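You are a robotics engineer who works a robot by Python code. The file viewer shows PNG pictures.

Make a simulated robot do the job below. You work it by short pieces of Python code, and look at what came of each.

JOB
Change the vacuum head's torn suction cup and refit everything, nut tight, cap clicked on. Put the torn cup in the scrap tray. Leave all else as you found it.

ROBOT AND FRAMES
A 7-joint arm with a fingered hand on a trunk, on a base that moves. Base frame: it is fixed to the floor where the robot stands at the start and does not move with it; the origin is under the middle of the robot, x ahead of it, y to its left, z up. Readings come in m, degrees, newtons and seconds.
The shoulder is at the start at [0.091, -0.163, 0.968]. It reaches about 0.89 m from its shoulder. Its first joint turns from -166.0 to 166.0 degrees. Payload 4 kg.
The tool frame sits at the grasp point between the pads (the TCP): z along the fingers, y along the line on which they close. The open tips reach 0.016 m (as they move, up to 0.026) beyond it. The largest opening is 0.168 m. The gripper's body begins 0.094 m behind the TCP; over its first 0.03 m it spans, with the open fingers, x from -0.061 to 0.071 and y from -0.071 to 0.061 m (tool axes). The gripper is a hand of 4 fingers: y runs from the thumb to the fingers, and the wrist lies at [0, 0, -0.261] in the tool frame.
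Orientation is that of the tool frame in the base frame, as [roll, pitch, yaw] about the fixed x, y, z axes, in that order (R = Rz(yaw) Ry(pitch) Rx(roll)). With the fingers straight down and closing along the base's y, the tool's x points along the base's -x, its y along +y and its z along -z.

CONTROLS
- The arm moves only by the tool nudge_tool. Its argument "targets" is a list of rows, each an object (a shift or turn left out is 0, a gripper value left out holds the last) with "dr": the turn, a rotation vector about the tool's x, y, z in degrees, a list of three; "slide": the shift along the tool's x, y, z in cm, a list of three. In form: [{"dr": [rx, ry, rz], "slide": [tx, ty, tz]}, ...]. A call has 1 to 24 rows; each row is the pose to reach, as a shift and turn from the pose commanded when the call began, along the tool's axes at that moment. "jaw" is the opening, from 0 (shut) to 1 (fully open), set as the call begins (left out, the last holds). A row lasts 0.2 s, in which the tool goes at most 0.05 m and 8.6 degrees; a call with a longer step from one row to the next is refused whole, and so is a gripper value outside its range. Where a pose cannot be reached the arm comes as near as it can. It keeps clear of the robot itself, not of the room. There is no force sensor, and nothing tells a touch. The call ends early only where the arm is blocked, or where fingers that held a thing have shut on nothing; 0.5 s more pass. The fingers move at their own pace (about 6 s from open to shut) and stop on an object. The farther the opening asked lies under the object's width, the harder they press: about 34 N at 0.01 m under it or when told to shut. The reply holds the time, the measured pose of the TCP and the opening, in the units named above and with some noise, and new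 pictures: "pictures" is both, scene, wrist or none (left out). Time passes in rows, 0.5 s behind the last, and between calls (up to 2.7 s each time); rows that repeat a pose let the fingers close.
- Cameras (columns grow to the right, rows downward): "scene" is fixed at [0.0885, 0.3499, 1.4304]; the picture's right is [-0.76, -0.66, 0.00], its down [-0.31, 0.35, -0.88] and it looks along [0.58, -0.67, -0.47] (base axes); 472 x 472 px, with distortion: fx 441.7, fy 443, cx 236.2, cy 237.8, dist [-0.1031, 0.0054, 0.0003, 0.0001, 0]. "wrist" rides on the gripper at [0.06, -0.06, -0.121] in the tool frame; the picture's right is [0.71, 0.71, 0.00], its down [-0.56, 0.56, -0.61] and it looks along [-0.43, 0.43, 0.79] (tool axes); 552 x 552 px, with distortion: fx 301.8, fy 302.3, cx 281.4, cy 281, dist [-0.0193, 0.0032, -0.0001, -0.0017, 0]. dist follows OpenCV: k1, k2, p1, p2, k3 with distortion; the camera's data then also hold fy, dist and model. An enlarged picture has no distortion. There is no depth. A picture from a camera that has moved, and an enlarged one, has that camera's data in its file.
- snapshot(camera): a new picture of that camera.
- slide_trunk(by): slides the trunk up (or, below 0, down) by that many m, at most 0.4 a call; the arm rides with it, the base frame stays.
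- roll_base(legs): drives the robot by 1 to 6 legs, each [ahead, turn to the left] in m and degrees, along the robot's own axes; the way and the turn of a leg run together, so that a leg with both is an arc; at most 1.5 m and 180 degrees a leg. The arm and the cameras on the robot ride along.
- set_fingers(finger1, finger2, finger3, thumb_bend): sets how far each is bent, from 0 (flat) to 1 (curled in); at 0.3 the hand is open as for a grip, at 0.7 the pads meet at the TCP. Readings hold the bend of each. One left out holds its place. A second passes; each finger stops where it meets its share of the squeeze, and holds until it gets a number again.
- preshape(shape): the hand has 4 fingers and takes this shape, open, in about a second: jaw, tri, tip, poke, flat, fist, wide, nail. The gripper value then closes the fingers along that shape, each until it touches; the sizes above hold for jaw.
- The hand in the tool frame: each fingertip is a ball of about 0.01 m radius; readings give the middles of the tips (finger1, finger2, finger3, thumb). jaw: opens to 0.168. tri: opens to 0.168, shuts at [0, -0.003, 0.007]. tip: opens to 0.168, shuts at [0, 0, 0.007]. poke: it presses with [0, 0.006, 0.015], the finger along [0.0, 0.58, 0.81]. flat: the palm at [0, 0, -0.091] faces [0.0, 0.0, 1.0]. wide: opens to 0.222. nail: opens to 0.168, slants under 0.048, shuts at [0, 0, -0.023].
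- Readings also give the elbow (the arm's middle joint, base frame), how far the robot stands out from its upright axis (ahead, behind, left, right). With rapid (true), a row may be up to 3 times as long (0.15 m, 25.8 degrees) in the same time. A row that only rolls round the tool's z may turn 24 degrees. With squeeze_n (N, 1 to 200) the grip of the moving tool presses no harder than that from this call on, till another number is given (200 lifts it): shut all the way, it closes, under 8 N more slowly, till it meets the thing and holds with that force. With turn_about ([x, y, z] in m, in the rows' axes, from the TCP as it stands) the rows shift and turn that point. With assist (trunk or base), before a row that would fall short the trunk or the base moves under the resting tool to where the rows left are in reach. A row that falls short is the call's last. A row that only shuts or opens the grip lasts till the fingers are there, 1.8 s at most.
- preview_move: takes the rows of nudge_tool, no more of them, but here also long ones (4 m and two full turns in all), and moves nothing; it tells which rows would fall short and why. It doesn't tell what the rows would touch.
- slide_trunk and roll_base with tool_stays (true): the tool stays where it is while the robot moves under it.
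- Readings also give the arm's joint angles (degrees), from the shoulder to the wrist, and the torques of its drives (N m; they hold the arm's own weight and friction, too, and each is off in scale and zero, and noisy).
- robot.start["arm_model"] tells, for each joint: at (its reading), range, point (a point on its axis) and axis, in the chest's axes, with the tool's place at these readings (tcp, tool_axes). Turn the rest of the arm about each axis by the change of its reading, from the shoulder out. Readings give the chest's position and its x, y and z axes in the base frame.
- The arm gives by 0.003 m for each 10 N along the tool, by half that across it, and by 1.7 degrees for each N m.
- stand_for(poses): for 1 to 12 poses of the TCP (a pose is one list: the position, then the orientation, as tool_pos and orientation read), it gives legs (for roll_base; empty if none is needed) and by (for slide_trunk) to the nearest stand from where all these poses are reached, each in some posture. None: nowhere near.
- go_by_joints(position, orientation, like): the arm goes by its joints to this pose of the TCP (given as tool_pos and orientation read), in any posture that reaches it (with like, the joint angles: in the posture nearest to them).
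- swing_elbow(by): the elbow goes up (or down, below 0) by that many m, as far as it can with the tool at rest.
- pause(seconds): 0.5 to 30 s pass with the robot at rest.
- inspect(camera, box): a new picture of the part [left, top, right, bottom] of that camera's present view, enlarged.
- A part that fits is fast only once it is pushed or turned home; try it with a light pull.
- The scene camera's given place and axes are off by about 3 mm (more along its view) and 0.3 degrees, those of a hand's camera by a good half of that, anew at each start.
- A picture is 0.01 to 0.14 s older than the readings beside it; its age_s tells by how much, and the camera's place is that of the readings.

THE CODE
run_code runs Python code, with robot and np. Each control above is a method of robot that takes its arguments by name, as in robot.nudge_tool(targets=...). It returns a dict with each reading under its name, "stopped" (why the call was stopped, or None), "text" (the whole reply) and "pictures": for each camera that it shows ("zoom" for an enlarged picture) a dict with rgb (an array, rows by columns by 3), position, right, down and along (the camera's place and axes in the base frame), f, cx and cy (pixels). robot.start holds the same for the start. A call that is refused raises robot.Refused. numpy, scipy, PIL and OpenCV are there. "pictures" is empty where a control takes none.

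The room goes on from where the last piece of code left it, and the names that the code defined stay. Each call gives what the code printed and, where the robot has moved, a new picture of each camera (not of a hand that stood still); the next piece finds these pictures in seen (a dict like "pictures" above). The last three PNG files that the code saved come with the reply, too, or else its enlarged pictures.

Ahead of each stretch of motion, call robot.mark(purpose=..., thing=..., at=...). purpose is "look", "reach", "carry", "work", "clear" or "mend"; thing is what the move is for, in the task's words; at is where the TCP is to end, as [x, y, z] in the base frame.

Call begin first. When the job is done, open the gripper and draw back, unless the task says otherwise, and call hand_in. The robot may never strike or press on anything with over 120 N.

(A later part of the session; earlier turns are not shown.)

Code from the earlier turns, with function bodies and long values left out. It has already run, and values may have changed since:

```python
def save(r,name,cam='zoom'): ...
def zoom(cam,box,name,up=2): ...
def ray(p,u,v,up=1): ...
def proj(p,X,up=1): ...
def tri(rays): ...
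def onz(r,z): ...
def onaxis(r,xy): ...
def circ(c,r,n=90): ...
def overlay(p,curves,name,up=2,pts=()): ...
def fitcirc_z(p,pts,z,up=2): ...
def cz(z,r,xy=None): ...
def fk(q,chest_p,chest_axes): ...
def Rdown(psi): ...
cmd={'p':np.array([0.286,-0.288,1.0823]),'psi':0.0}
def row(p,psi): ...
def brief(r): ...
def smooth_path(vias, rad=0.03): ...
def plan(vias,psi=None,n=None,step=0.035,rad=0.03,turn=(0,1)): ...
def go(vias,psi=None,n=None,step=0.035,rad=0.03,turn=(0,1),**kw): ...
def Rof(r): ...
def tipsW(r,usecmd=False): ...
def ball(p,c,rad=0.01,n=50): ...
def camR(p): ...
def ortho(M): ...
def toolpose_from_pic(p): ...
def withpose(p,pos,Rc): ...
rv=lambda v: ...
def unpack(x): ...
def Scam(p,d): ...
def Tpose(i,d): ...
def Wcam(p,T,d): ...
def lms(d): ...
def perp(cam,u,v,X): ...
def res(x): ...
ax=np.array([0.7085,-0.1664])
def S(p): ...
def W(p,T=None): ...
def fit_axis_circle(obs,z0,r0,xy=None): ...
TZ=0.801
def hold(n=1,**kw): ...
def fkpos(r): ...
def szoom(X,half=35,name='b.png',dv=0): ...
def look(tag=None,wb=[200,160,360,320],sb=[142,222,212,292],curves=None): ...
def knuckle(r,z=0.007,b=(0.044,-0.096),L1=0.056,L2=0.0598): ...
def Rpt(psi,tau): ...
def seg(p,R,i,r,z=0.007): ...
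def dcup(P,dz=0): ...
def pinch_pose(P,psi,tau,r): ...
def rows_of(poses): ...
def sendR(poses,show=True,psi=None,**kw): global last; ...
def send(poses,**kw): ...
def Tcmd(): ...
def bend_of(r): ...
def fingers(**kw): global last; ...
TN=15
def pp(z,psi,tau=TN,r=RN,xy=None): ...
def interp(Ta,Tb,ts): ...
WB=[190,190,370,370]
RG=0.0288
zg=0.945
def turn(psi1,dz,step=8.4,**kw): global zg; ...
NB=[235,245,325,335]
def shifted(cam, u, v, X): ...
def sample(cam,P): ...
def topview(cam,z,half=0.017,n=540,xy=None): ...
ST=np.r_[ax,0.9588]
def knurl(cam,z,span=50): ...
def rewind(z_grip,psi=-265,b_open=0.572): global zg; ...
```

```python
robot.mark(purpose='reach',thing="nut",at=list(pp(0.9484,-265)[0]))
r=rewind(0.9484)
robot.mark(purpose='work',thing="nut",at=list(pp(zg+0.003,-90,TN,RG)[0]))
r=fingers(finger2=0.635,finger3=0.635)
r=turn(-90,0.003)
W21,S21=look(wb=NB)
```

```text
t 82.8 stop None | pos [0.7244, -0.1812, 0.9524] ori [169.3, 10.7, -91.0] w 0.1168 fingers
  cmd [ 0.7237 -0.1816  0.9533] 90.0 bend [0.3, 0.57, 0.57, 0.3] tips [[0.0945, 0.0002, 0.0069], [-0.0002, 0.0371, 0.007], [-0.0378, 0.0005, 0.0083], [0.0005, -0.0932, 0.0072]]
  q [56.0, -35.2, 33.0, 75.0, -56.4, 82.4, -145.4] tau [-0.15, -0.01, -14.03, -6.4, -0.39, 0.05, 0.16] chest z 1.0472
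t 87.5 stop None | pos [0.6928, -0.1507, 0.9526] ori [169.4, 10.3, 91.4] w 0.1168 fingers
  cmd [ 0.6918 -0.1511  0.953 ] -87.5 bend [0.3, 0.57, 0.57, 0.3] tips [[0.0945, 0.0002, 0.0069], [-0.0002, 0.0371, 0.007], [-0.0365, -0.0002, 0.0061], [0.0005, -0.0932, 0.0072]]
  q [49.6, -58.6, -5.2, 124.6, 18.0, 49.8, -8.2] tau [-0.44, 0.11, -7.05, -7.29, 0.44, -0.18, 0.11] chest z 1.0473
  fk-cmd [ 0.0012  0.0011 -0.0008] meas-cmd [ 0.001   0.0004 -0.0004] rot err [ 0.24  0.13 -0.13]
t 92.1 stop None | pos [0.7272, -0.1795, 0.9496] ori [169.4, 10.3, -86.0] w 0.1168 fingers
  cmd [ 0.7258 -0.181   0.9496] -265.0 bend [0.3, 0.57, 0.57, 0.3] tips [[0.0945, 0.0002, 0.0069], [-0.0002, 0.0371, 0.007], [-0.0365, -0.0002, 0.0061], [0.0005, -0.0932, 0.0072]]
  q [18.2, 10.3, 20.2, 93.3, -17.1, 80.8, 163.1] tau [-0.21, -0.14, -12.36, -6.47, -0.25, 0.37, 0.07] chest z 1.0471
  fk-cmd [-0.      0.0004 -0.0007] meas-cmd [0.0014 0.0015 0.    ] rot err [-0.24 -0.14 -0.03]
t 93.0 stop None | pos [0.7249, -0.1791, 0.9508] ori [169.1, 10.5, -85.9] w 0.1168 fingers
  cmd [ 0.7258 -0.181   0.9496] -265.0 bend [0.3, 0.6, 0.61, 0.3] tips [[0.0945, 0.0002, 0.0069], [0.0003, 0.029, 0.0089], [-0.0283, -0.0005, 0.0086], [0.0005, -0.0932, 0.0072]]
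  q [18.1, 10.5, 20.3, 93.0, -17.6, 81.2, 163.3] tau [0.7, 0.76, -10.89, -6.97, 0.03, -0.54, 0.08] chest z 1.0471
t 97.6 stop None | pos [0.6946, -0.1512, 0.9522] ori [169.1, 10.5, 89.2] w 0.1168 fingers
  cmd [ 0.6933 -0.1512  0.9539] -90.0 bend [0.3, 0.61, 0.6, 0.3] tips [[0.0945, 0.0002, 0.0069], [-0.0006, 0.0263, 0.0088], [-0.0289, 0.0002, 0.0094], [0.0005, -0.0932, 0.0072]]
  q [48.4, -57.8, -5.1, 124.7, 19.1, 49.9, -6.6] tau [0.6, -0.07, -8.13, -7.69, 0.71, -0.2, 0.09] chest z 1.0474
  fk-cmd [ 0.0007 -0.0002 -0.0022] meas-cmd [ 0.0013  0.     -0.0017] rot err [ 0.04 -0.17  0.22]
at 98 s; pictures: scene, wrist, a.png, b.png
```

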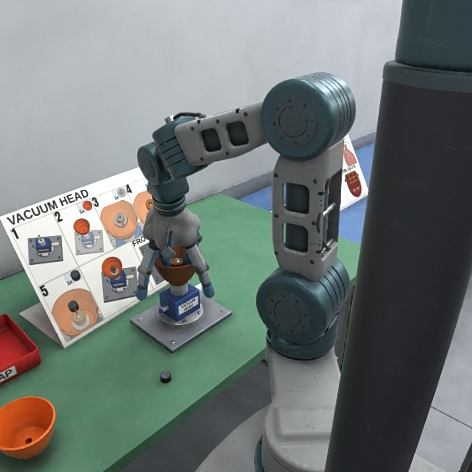

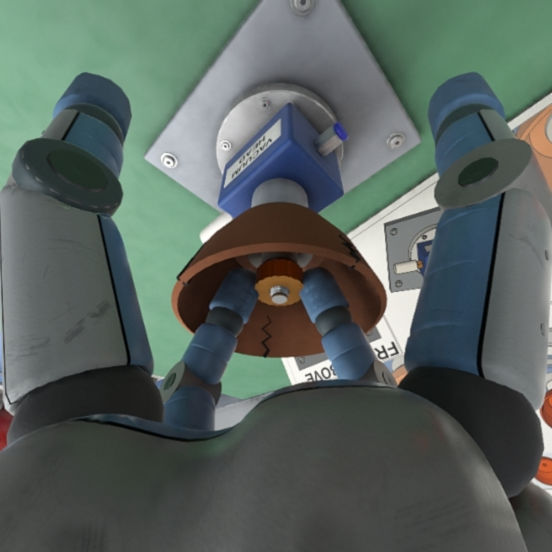

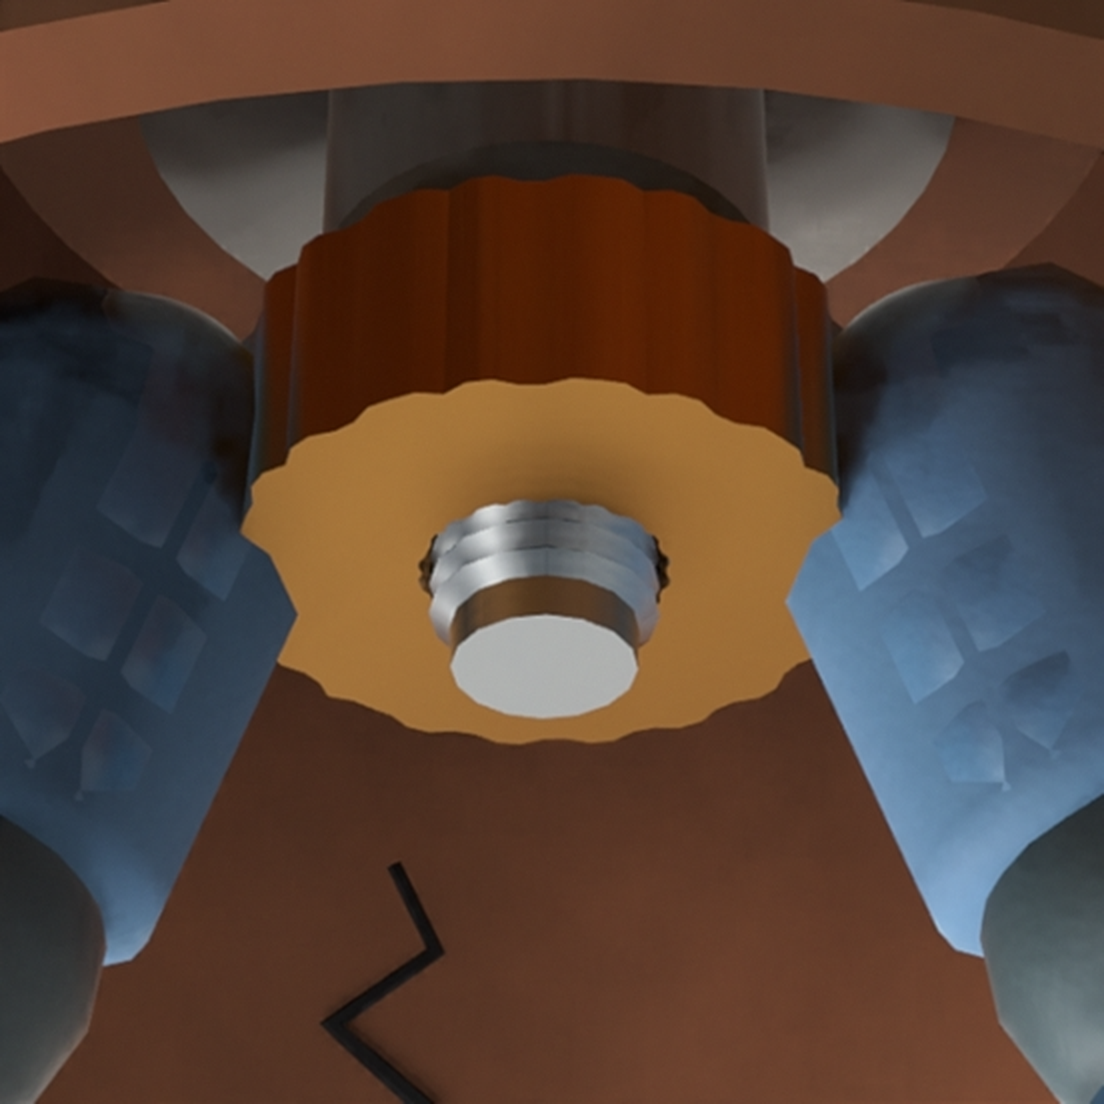

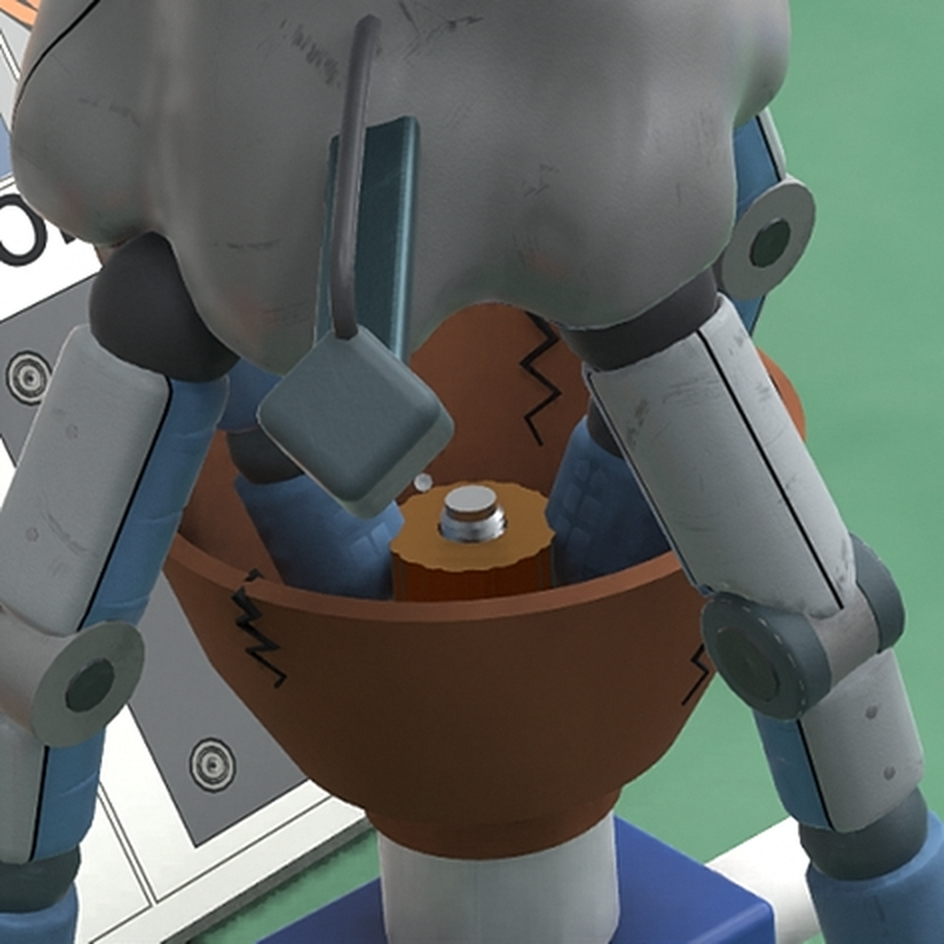

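```python
robot.mark(purpose='work',thing="nut",at=list(pp(zg+0.001,90,TN,RG)[0]))
r=turn(90,0.001,step=8.5)
W22,S22=look(wb=NB)
```

```text
t 102.3 stop None | pos [0.7237, -0.1819, 0.9543] ori [169.2, 10.3, -90.6] w 0.1168 fingers
  cmd [ 0.7237 -0.1816  0.9549] 90.0 bend [0.3, 0.61, 0.6, 0.3] tips [[0.0945, 0.0002, 0.0069], [-0.0002, 0.0279, 0.0091], [-0.0289, 0.0002, 0.0094], [0.0005, -0.0932, 0.0072]]
  q [56.8, -36.3, 33.9, 73.3, -59.1, 83.2, -142.6] tau [0.5, 1.0, -16.29, -8.48, -0.15, -0.19, 0.07] chest z 1.0474
  fk-cmd [-0.0002 -0.0001 -0.0015] meas-cmd [ 0.     -0.0003 -0.0006] rot err [-0.24  0.07  0.41]
at 102 s; pictures: scene, wrist, a.png, b.png
```

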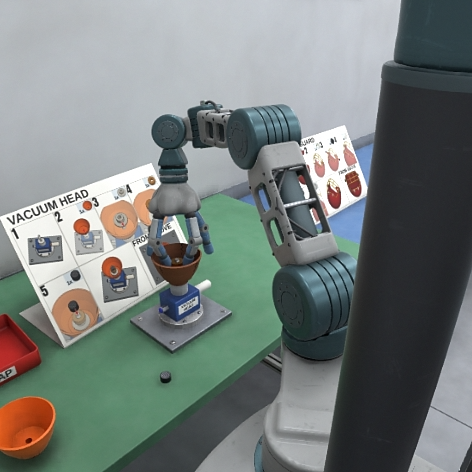

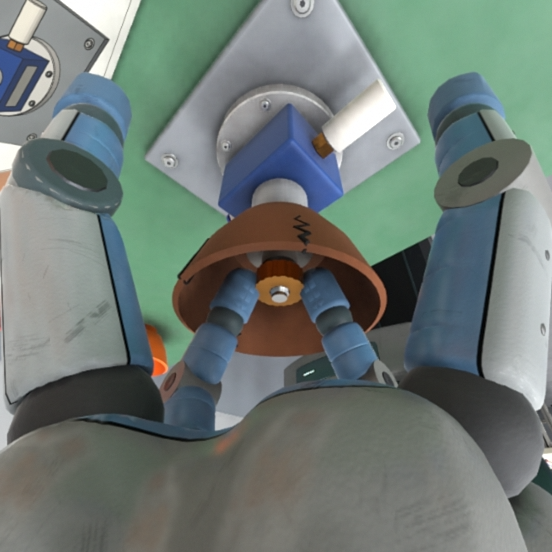

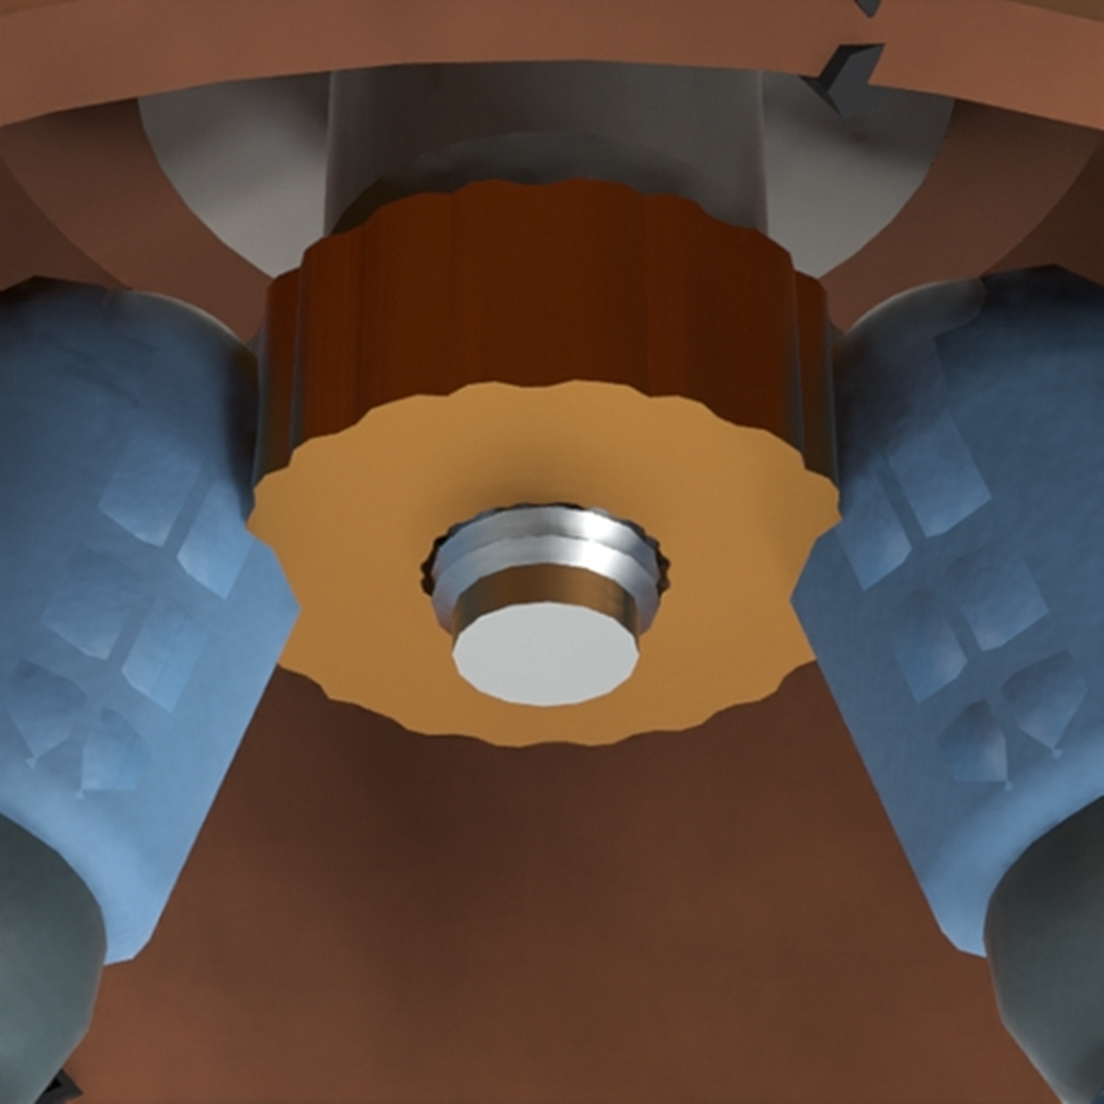

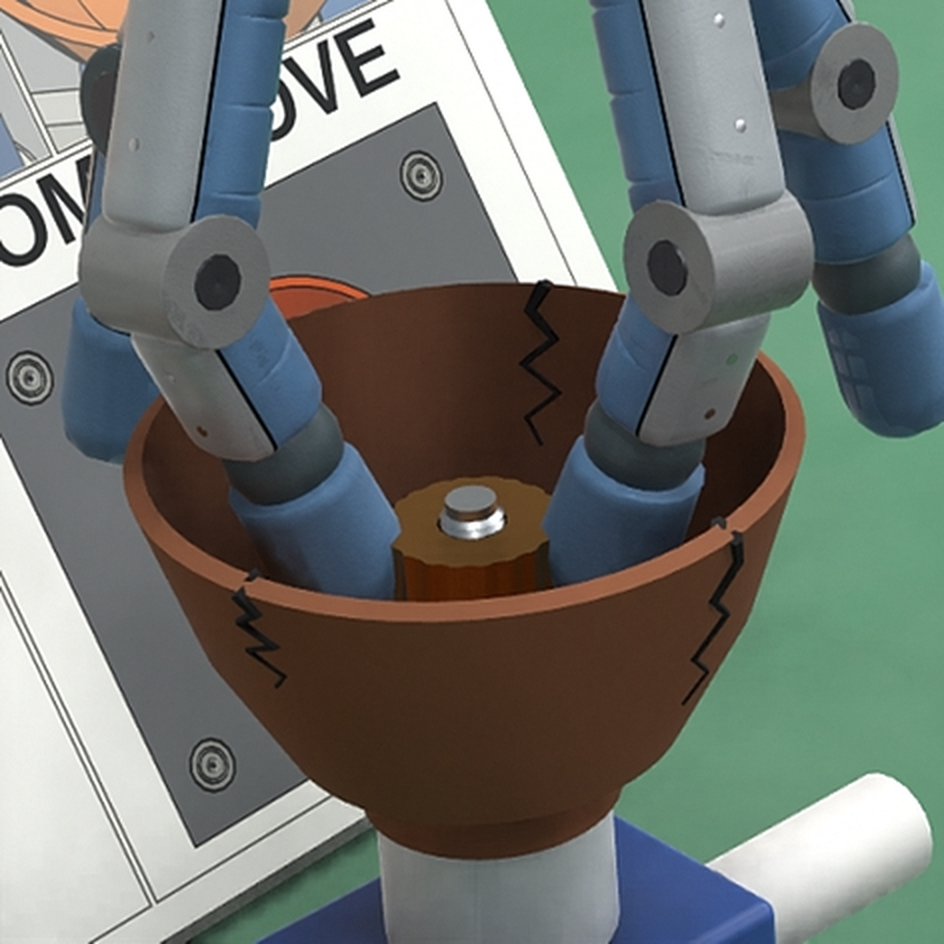

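```python
robot.mark(purpose='reach',thing="nut",at=list(pp(0.9497,-265)[0]))
r=rewind(0.9497)
robot.mark(purpose='work',thing="nut",at=list(pp(zg+0.004,90,TN,RG)[0]))
r=fingers(finger2=0.635,finger3=0.635)
r=turn(90,0.004,step=8.5)
W23,S23=look(wb=NB)
```

```text
t 103.4 stop None | pos [0.7251, -0.1801, 0.9548] ori [169.2, 10.4, -90.9] w 0.1168 fingers
  cmd [ 0.7237 -0.1816  0.9549] 90.0 bend [0.3, 0.57, 0.57, 0.3] tips [[0.0945, 0.0002, 0.0069], [-0.0001, 0.0362, 0.0069], [-0.0367, -0.0003, 0.0078], [0.0005, -0.0932, 0.0072]]
  q [56.0, -35.1, 33.6, 73.7, -59.4, 83.1, -142.4] tau [0.03, -0.14, -14.45, -6.35, -0.29, 0.0, 0.14] chest z 1.0474
t 108.2 stop None | pos [0.6917, -0.1501, 0.9547] ori [169.3, 10.3, 91.7] w 0.1168 fingers
  cmd [ 0.6918 -0.1511  0.9546] -87.5 bend [0.3, 0.57, 0.57, 0.3] tips [[0.0945, 0.0002, 0.0069], [-0.0001, 0.0362, 0.0069], [-0.0367, -0.0003, 0.0078], [0.0005, -0.0932, 0.0072]]
  q [51.1, -60.5, -4.9, 124.1, 18.1, 49.9, -8.1] tau [-0.51, -0.21, -7.33, -7.16, 0.28, -0.27, 0.16] chest z 1.0481
  fk-cmd [ 0.001  -0.0005 -0.0007] meas-cmd [-0.0001  0.001   0.0001] rot err [0.24 0.03 0.19]
t 112.9 stop None | pos [0.726, -0.1797, 0.9512] ori [169.1, 10.4, -86.3] w 0.1168 fingers
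  cmd [ 0.7258 -0.181   0.9509] -265.0 bend [0.3, 0.57, 0.57, 0.3] tips [[0.0945, 0.0002, 0.0069], [-0.0001, 0.0362, 0.0069], [-0.0367, -0.0003, 0.0078], [0.0005, -0.0932, 0.0072]]
  q [17.4, 11.5, 20.3, 93.0, -17.3, 81.0, 163.0] tau [0.5, -0.14, -12.18, -6.94, -0.23, 0.31, 0.08] chest z 1.0479
  fk-cmd [ 0.0013  0.0006 -0.0004] meas-cmd [0.0002 0.0013 0.0003] rot err [-0.16  0.16 -0.28]
t 113.9 stop None | pos [0.7257, -0.1797, 0.9506] ori [169.0, 10.5, -86.1] w 0.1168 fingers
  cmd [ 0.7258 -0.181   0.9509] -265.0 bend [0.3, 0.61, 0.6, 0.3] tips [[0.0945, 0.0002, 0.0069], [0.0, 0.0277, 0.0089], [-0.0297, -0.0008, 0.009], [0.0005, -0.0932, 0.0072]]
  q [17.4, 11.6, 20.4, 92.8, -17.7, 81.3, 163.2] tau [0.77, 0.15, -11.48, -6.78, 0.06, -0.51, 0.05] chest z 1.0479
t 118.5 stop None | pos [0.6937, -0.1509, 0.9534] ori [169.5, 10.8, 91.8] w 0.1168 fingers
  cmd [ 0.6927 -0.1519  0.9542] -87.5 bend [0.3, 0.61, 0.6, 0.3] tips [[0.0945, 0.0002, 0.0069], [-0.0002, 0.0267, 0.0094], [-0.0297, -0.0008, 0.009], [0.0005, -0.0932, 0.0072]]
  q [48.6, -57.8, -5.6, 125.0, 18.7, 49.8, -9.0] tau [0.68, -0.19, -7.43, -6.86, 0.38, -0.13, 0.12] chest z 1.0476
  fk-cmd [ 0.0015  0.0006 -0.0014] meas-cmd [ 0.001   0.001  -0.0008] rot err [-0.26  0.22  0.25]
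t 123.1 stop None | pos [0.7236, -0.1804, 0.9554] ori [169.4, 10.4, -90.7] w 0.1168 fingers
  cmd [ 0.7237 -0.1816  0.9562] 90.0 bend [0.3, 0.61, 0.6, 0.3] tips [[0.0945, 0.0002, 0.0069], [-0.0002, 0.0267, 0.0094], [-0.0297, -0.0008, 0.009], [0.0005, -0.0932, 0.0072]]
  q [56.0, -35.1, 33.3, 73.8, -59.2, 83.0, -142.8] tau [0.54, -0.22, -14.47, -7.3, -0.25, -0.15, 0.12] chest z 1.0479
  fk-cmd [ 0.0015  0.     -0.0001] meas-cmd [-0.0001  0.0012 -0.0008] rot err [-0.15 -0.12  0.27]
at 123 s; pictures: scene, wrist, a.png, b.png
```

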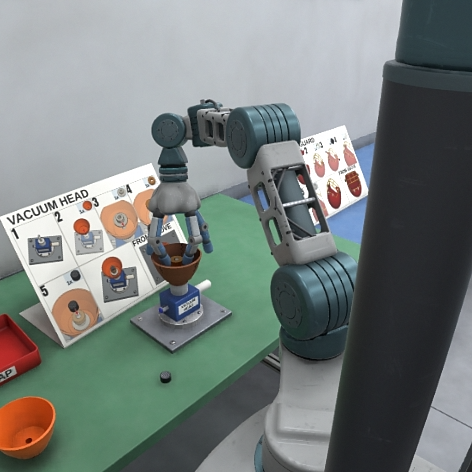

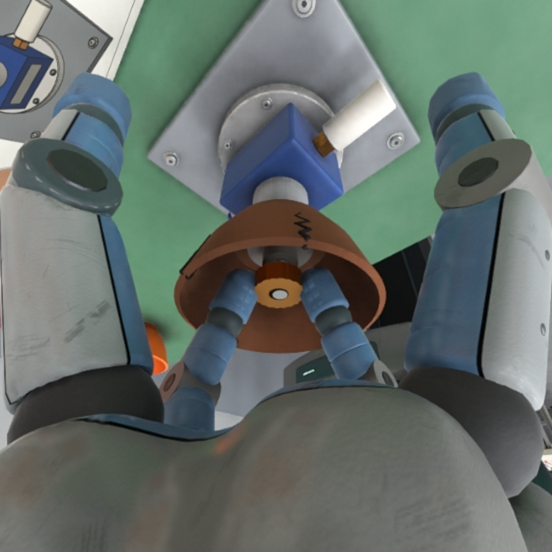

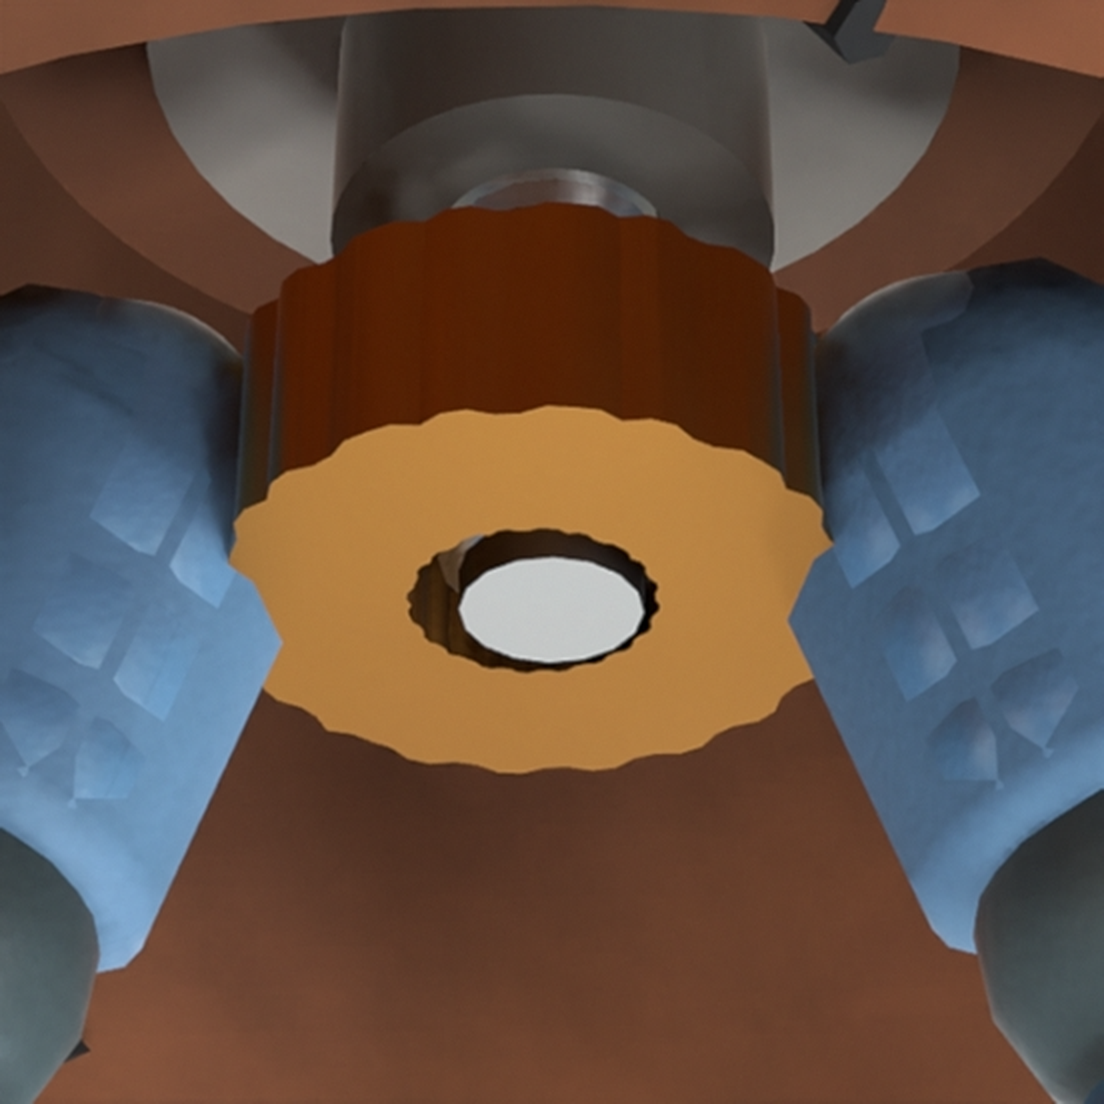

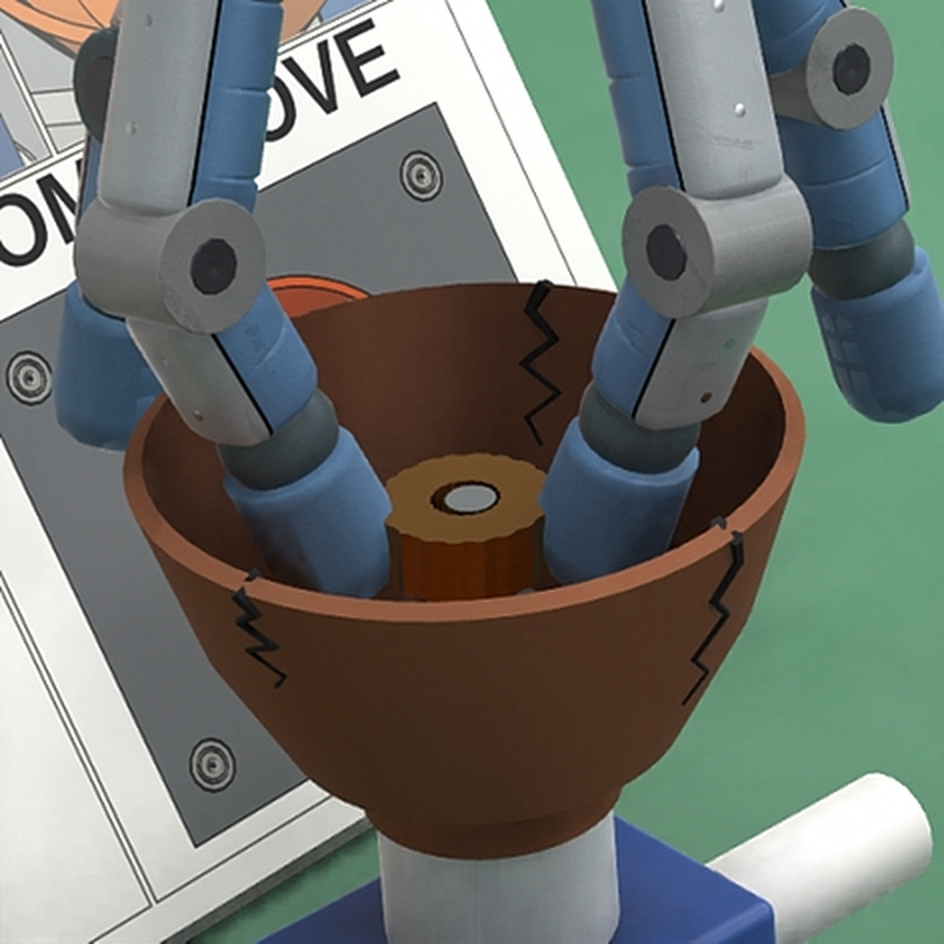

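```python
se=zoom('scene',[95,340,227,472],'a.png'); Se=S(se)
im=np.asarray(se['rgb'],float)
E=[]
for u in range(60,460,40):
    col=im[:,u-1:u+2,1].mean(1); g=np.convolve(col,[1,1,0,-1,-1],'same'); g[:200]=0; g[-4:]=0
    v=int(np.argmin(g)); E.append(onz(ray(Se,u,v),TZ))
E=np.array(E); print(E)
overlay(Se,[E],'a.png',pts=E)
def path_pinch(P0,vias,psi0,psi1,tau0,tau1,r,n,rad=0.04,turn=(0,1)):
    P=smooth_path([P0]+list(vias),rad); s=np.r_[0,np.cumsum(np.linalg.norm(np.diff(P,axis=0),axis=1))]
    t=np.arange(1,n+1)/n; a=0.22
    u=np.where(t<a,t*t/(2*a),np.where(t>1-a,(1-a)-(1-t)**2/(2*a),t-a/2))/(1-a)
    k=np.clip((t-turn[0])/(turn[1]-turn[0]),0,1)
    return [pinch_pose([np.interp(x*s[-1],s,P[:,j]) for j in range(3)],psi0+(psi1-psi0)*kk,tau0+(tau1-tau0)*kk,r) for x,kk in zip(u,k)]
for xy in ([0.577,0.06],[0.573,-0.11],[0.578,0.12]):
    ps=[pp(0.99,90,TN,RG)]+path_pinch([*ax,0.99],[[*ax,1.03],[*xy,1.0],[*xy,0.811]],90,-45,TN,TN,RG,22,turn=(0,0.8))
    print(xy,robot.preview_move(targets=rows_of(ps))['text'])
```

```text
[[ 0.5192  0.1637  0.801 ]
 [ 0.5182  0.1427  0.801 ]
 [ 0.5177  0.1205  0.801 ]
 [ 0.5166  0.0977  0.801 ]
 [ 0.516   0.0735  0.801 ]
 [ 0.5153  0.0483  0.801 ]
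 [ 0.5142  0.0223  0.801 ]
 [ 0.513  -0.0049  0.801 ]
 [ 0.4943 -0.0159  0.801 ]
 [ 0.494  -0.0459  0.801 ]]
[0.577, 0.06] would fall short: row 1, 2, 3, 4, 5, 14 (row 1: the arm can't take that pose from this posture; short by 0.007 m and 0.0 degrees; another posture of the arm reaches the last pose; with assist the robot looks for a place from which the rows are in reach)
fingertips at the last pose, as now bent (base frame): [[0.494, 0.127, 0.788], [0.577, 0.079, 0.808], [0.578, 0.04, 0.809], [0.494, -0.005, 0.788]]
[0.573, -0.11] would fall short: row 1, 2, 3, 4, 5 (row 1: the arm can't take that pose from this posture; short by 0.007 m and 0.0 degrees; another posture of the arm reaches the last pose; with assist the robot looks for a place from which the rows are in reach)
fingertips at the last pose, as now bent (base frame): [[0.49, -0.043, 0.788], [0.573, -0.091, 0.808], [0.574, -0.13, 0.809], [0.491, -0.175, 0.788]]
[0.578, 0.12] would fall short: row 1, 2, 3, 4, 5, 15 (row 1: the arm can't take that pose from this posture; short by 0.007 m and 0.0 degrees; another posture of the arm reaches the last pose; with assist the robot looks for a place from which the rows are in reach)
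fingertips at the last pose, as now bent (base frame): [[0.495, 0.187, 0.788], [0.578, 0.139, 0.808], [0.579, 0.1, 0.809], [0.495, 0.055, 0.788]]
at 123 s; pictures: scene, wrist, a.png
```

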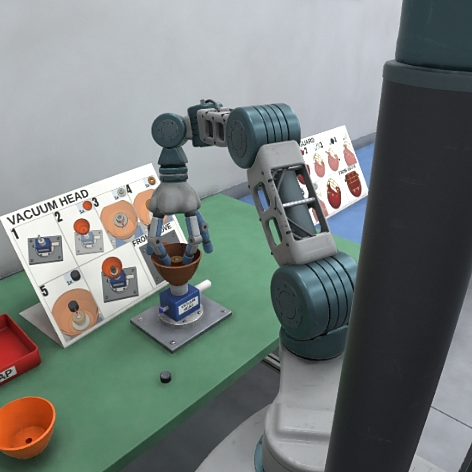

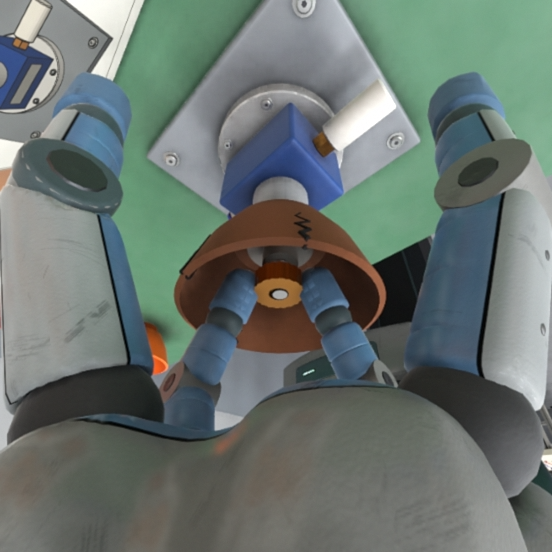

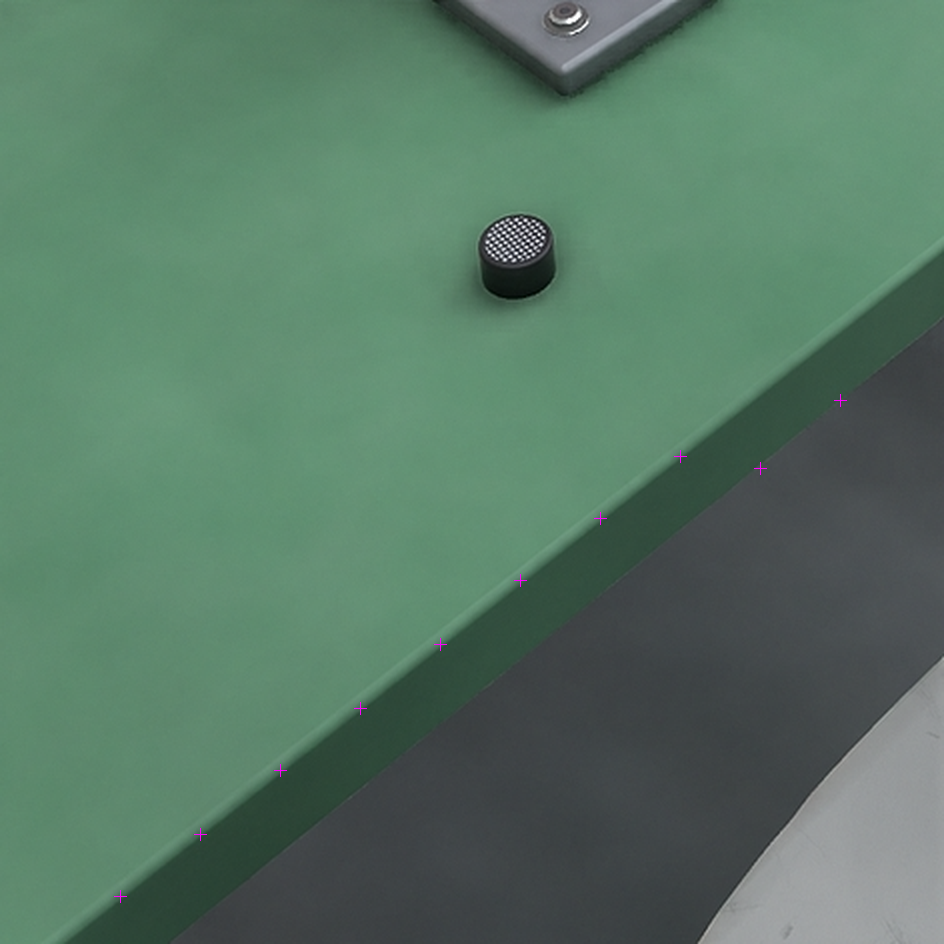

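```python
def clear_all(ps,rr=(0.094,0.028,0.028,0.094)):
    return [round(min(dcup(seg(T[0],T[1],i,r_)) for T in ps),4) for i,r_ in enumerate(rr)]
for xy in ([0.570,-0.10],[0.567,-0.18],[0.576,0.06]):
    ps=[pp(z,90,TN,RG) for z in (0.958,0.964)]+path_pinch([*ax,0.964],[[*ax,1.03],[*xy,1.01],[*xy,0.813]],90,-47,TN,TN,RG,22,turn=(0,0.75))
    print(xy,robot.preview_move(targets=rows_of(ps))['text'],clear_all(ps))
# nut in the hand
Wn=shifted(W23,551,609,ST)
ntop=tri([ray(Wn,532,598,2),ray(S23,466,497,2)]); print('nut top',ntop,'pinch z cmd',zg)
```

```text
[0.57, -0.1] every row is in reach
fingertips at the last pose, as now bent (base frame): [[0.489, -0.03, 0.79], [0.571, -0.081, 0.81], [0.571, -0.12, 0.811], [0.485, -0.162, 0.79]] [np.float64(0.0537), np.float64(0.0224), np.float64(0.0224), np.float64(0.0383)]
[0.567, -0.18] every row is in reach
fingertips at the last pose, as now bent (base frame): [[0.486, -0.11, 0.79], [0.568, -0.161, 0.81], [0.568, -0.2, 0.811], [0.482, -0.243, 0.79]] [np.float64(0.0537), np.float64(0.0224), np.float64(0.0224), np.float64(0.0537)]
[0.576, 0.06] would fall short: row 15 (row 15: the arm would meet the robot's body; short by 0.012 m and 3.0 degrees; another posture of the arm reaches the last pose; with assist the robot looks for a place from which the rows are in reach)
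fingertips at the last pose, as now bent (base frame): [[0.495, 0.13, 0.79], [0.577, 0.079, 0.81], [0.577, 0.04, 0.811], [0.491, -0.002, 0.79]] [np.float64(0.0537), np.float64(0.0224), np.float64(0.0224), np.float64(0.0275)]
nut top (array([ 0.7095, -0.1663,  0.9587]), [0.0, 0.0]) pinch z cmd 0.9547
at 123 s; pictures: scene, wrist
```

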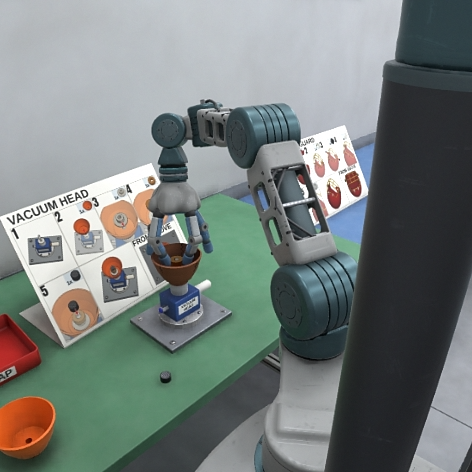

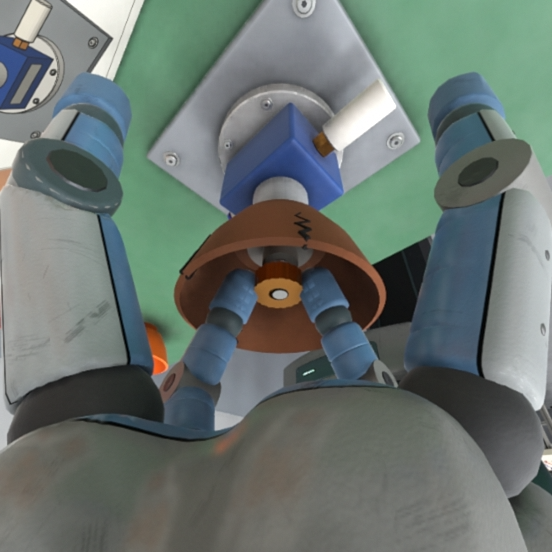

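```python
NUT=np.array([0.567,-0.18])
ps=[pp(z,90,TN,RG) for z in (0.958,0.964)]+path_pinch([*ax,0.964],[[*ax,1.025],[*NUT,1.0],[*NUT,0.8135]],90,-47,TN,TN,RG,22,turn=(0,0.75))
pv=robot.preview_move(targets=rows_of(ps))['text']; print(pv,clear_all(ps)); assert pv.startswith('every')
robot.mark(purpose='carry',thing="nut",at=list(ps[-1][0]))
r=sendR(ps,psi=-47)
W24=W(zoom('wrist',WB,'a.png'),Tcmd()); S24=S(szoom([*NUT,0.83],45,'b.png'))
```

```text
every row is in reach
fingertips at the last pose, as now bent (base frame): [[0.486, -0.11, 0.791], [0.568, -0.161, 0.811], [0.568, -0.2, 0.811], [0.482, -0.243, 0.791]] [np.float64(0.0537), np.float64(0.0224), np.float64(0.0224), np.float64(0.0533)]
t 128.6 stop None | pos [0.5471, -0.178, 0.8155] ori [169.5, 10.3, 132.1] w 0.1169 fingers
  cmd [ 0.5455 -0.1793  0.815 ] -47 bend [0.3, 0.61, 0.6, 0.3] tips [[0.0945, 0.0002, 0.0069], [-0.0002, 0.0267, 0.0094], [-0.0297, -0.0008, 0.009], [0.0005, -0.0932, 0.0072]]
  q [92.5, -89.8, 5.2, 146.5, -0.2, 13.6, -45.7] tau [-0.22, -0.3, -7.79, -4.59, 0.1, -0.41, 0.18] chest z 1.044
  fk-cmd [ 0.0006  0.0008 -0.0005] meas-cmd [0.0016 0.0013 0.0005] rot err [0.03 0.33 0.05]
at 129 s; pictures: scene, wrist, a.png, b.png
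```

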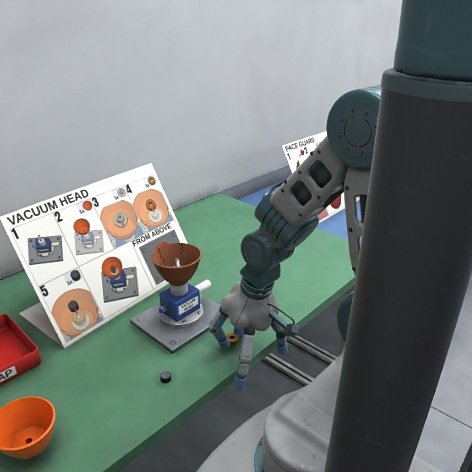

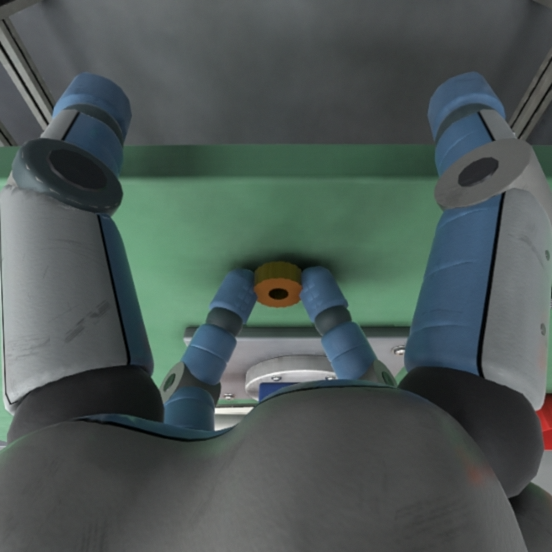

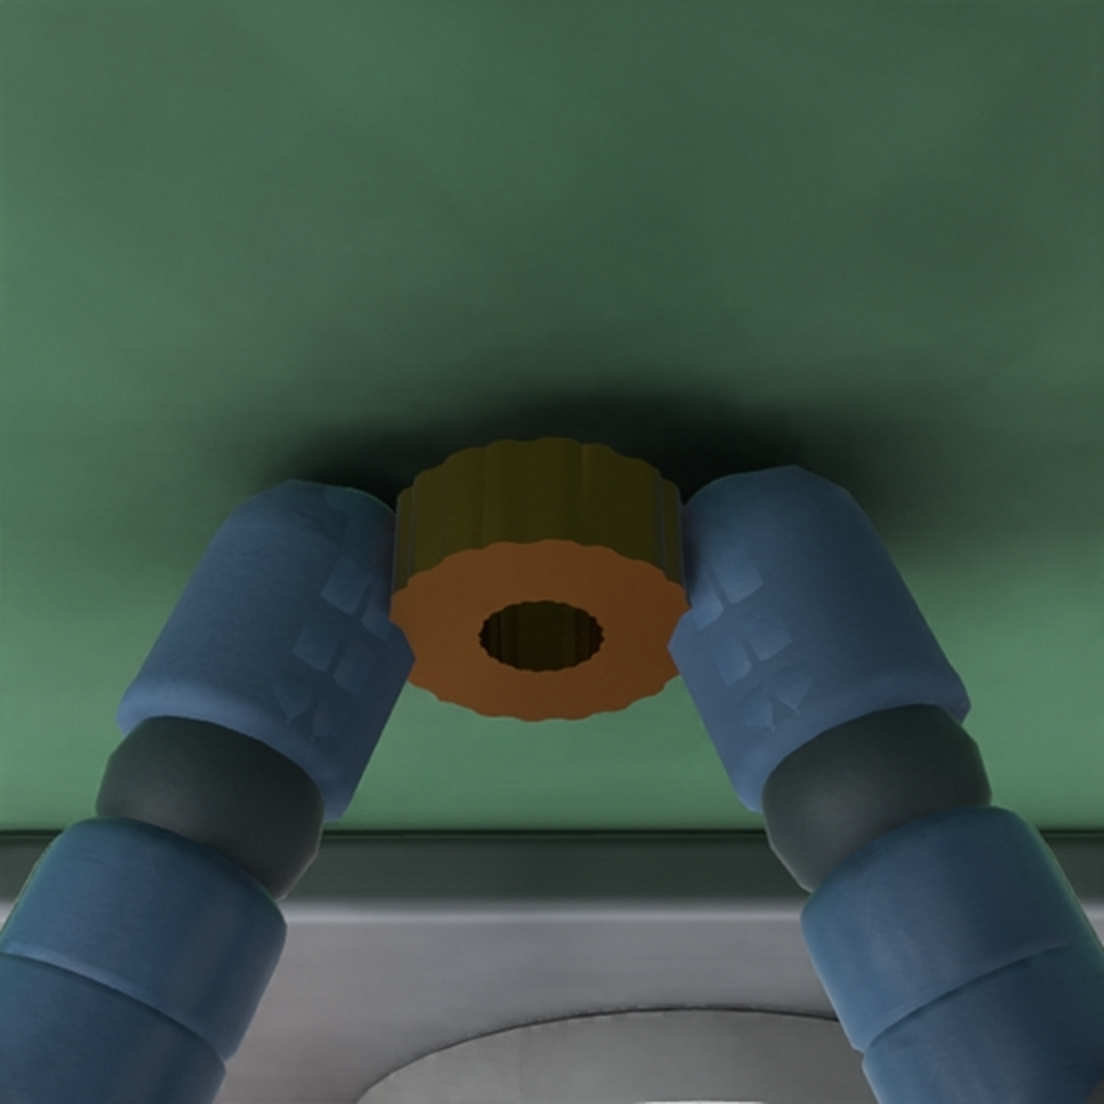

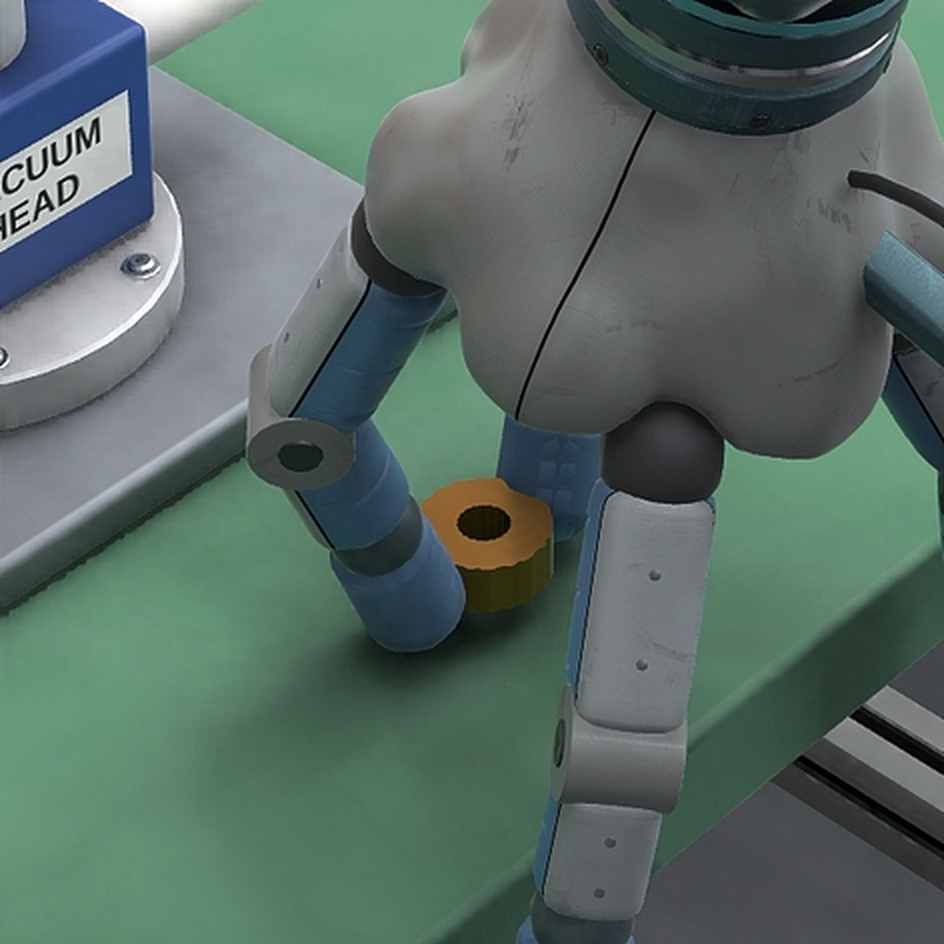

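```python
print(tri([ray(W24,541,635,2),ray(S24,484,522,2)]))
robot.mark(purpose='clear',thing="nut",at=list(cmd['p']))
r=fingers(finger2=0.58,finger3=0.58)
W25=W(zoom('wrist',WB,'a.png'),Tcmd()); S25=S(szoom([*NUT,0.83],45,'b.png'))
TS=20; RS=0.0262
ps=path_pinch([*NUT,0.8135],[[*NUT,1.0],[*ax,1.03],[*ax,0.985]],-47,-47,TN,TS,RG,15,turn=(0.2,1))
print(robot.preview_move(targets=rows_of(ps))['text'],clear_all(ps,(0.094,0.035,0.035,0.094)))
```

```text
(array([ 0.5675, -0.1811,  0.8168]), [0.0004, 0.0004])
t 129.6 stop None | pos [0.5469, -0.1779, 0.8155] ori [169.5, 10.4, 132.1] w 0.1169 fingers
  cmd [ 0.5455 -0.1793  0.815 ] -47 bend [0.3, 0.57, 0.56, 0.3] tips [[0.0945, 0.0002, 0.0069], [-0.0004, 0.0371, 0.0069], [-0.0383, -0.0001, 0.0073], [0.0005, -0.0932, 0.0072]]
  q [92.5, -89.8, 5.2, 146.5, -0.2, 13.5, -45.6] tau [0.13, -0.38, -7.49, -4.84, 0.07, -0.36, 0.13] chest z 1.044
every row is in reach
fingertips at the last pose, as now bent (base frame): [[0.63, -0.097, 0.955], [0.716, -0.14, 0.987], [0.714, -0.193, 0.987], [0.626, -0.229, 0.955]] [np.float64(0.0549), np.float64(0.0296), np.float64(0.0296), np.float64(0.0549)]
at 130 s; pictures: scene, wrist, a.png, b.png
```

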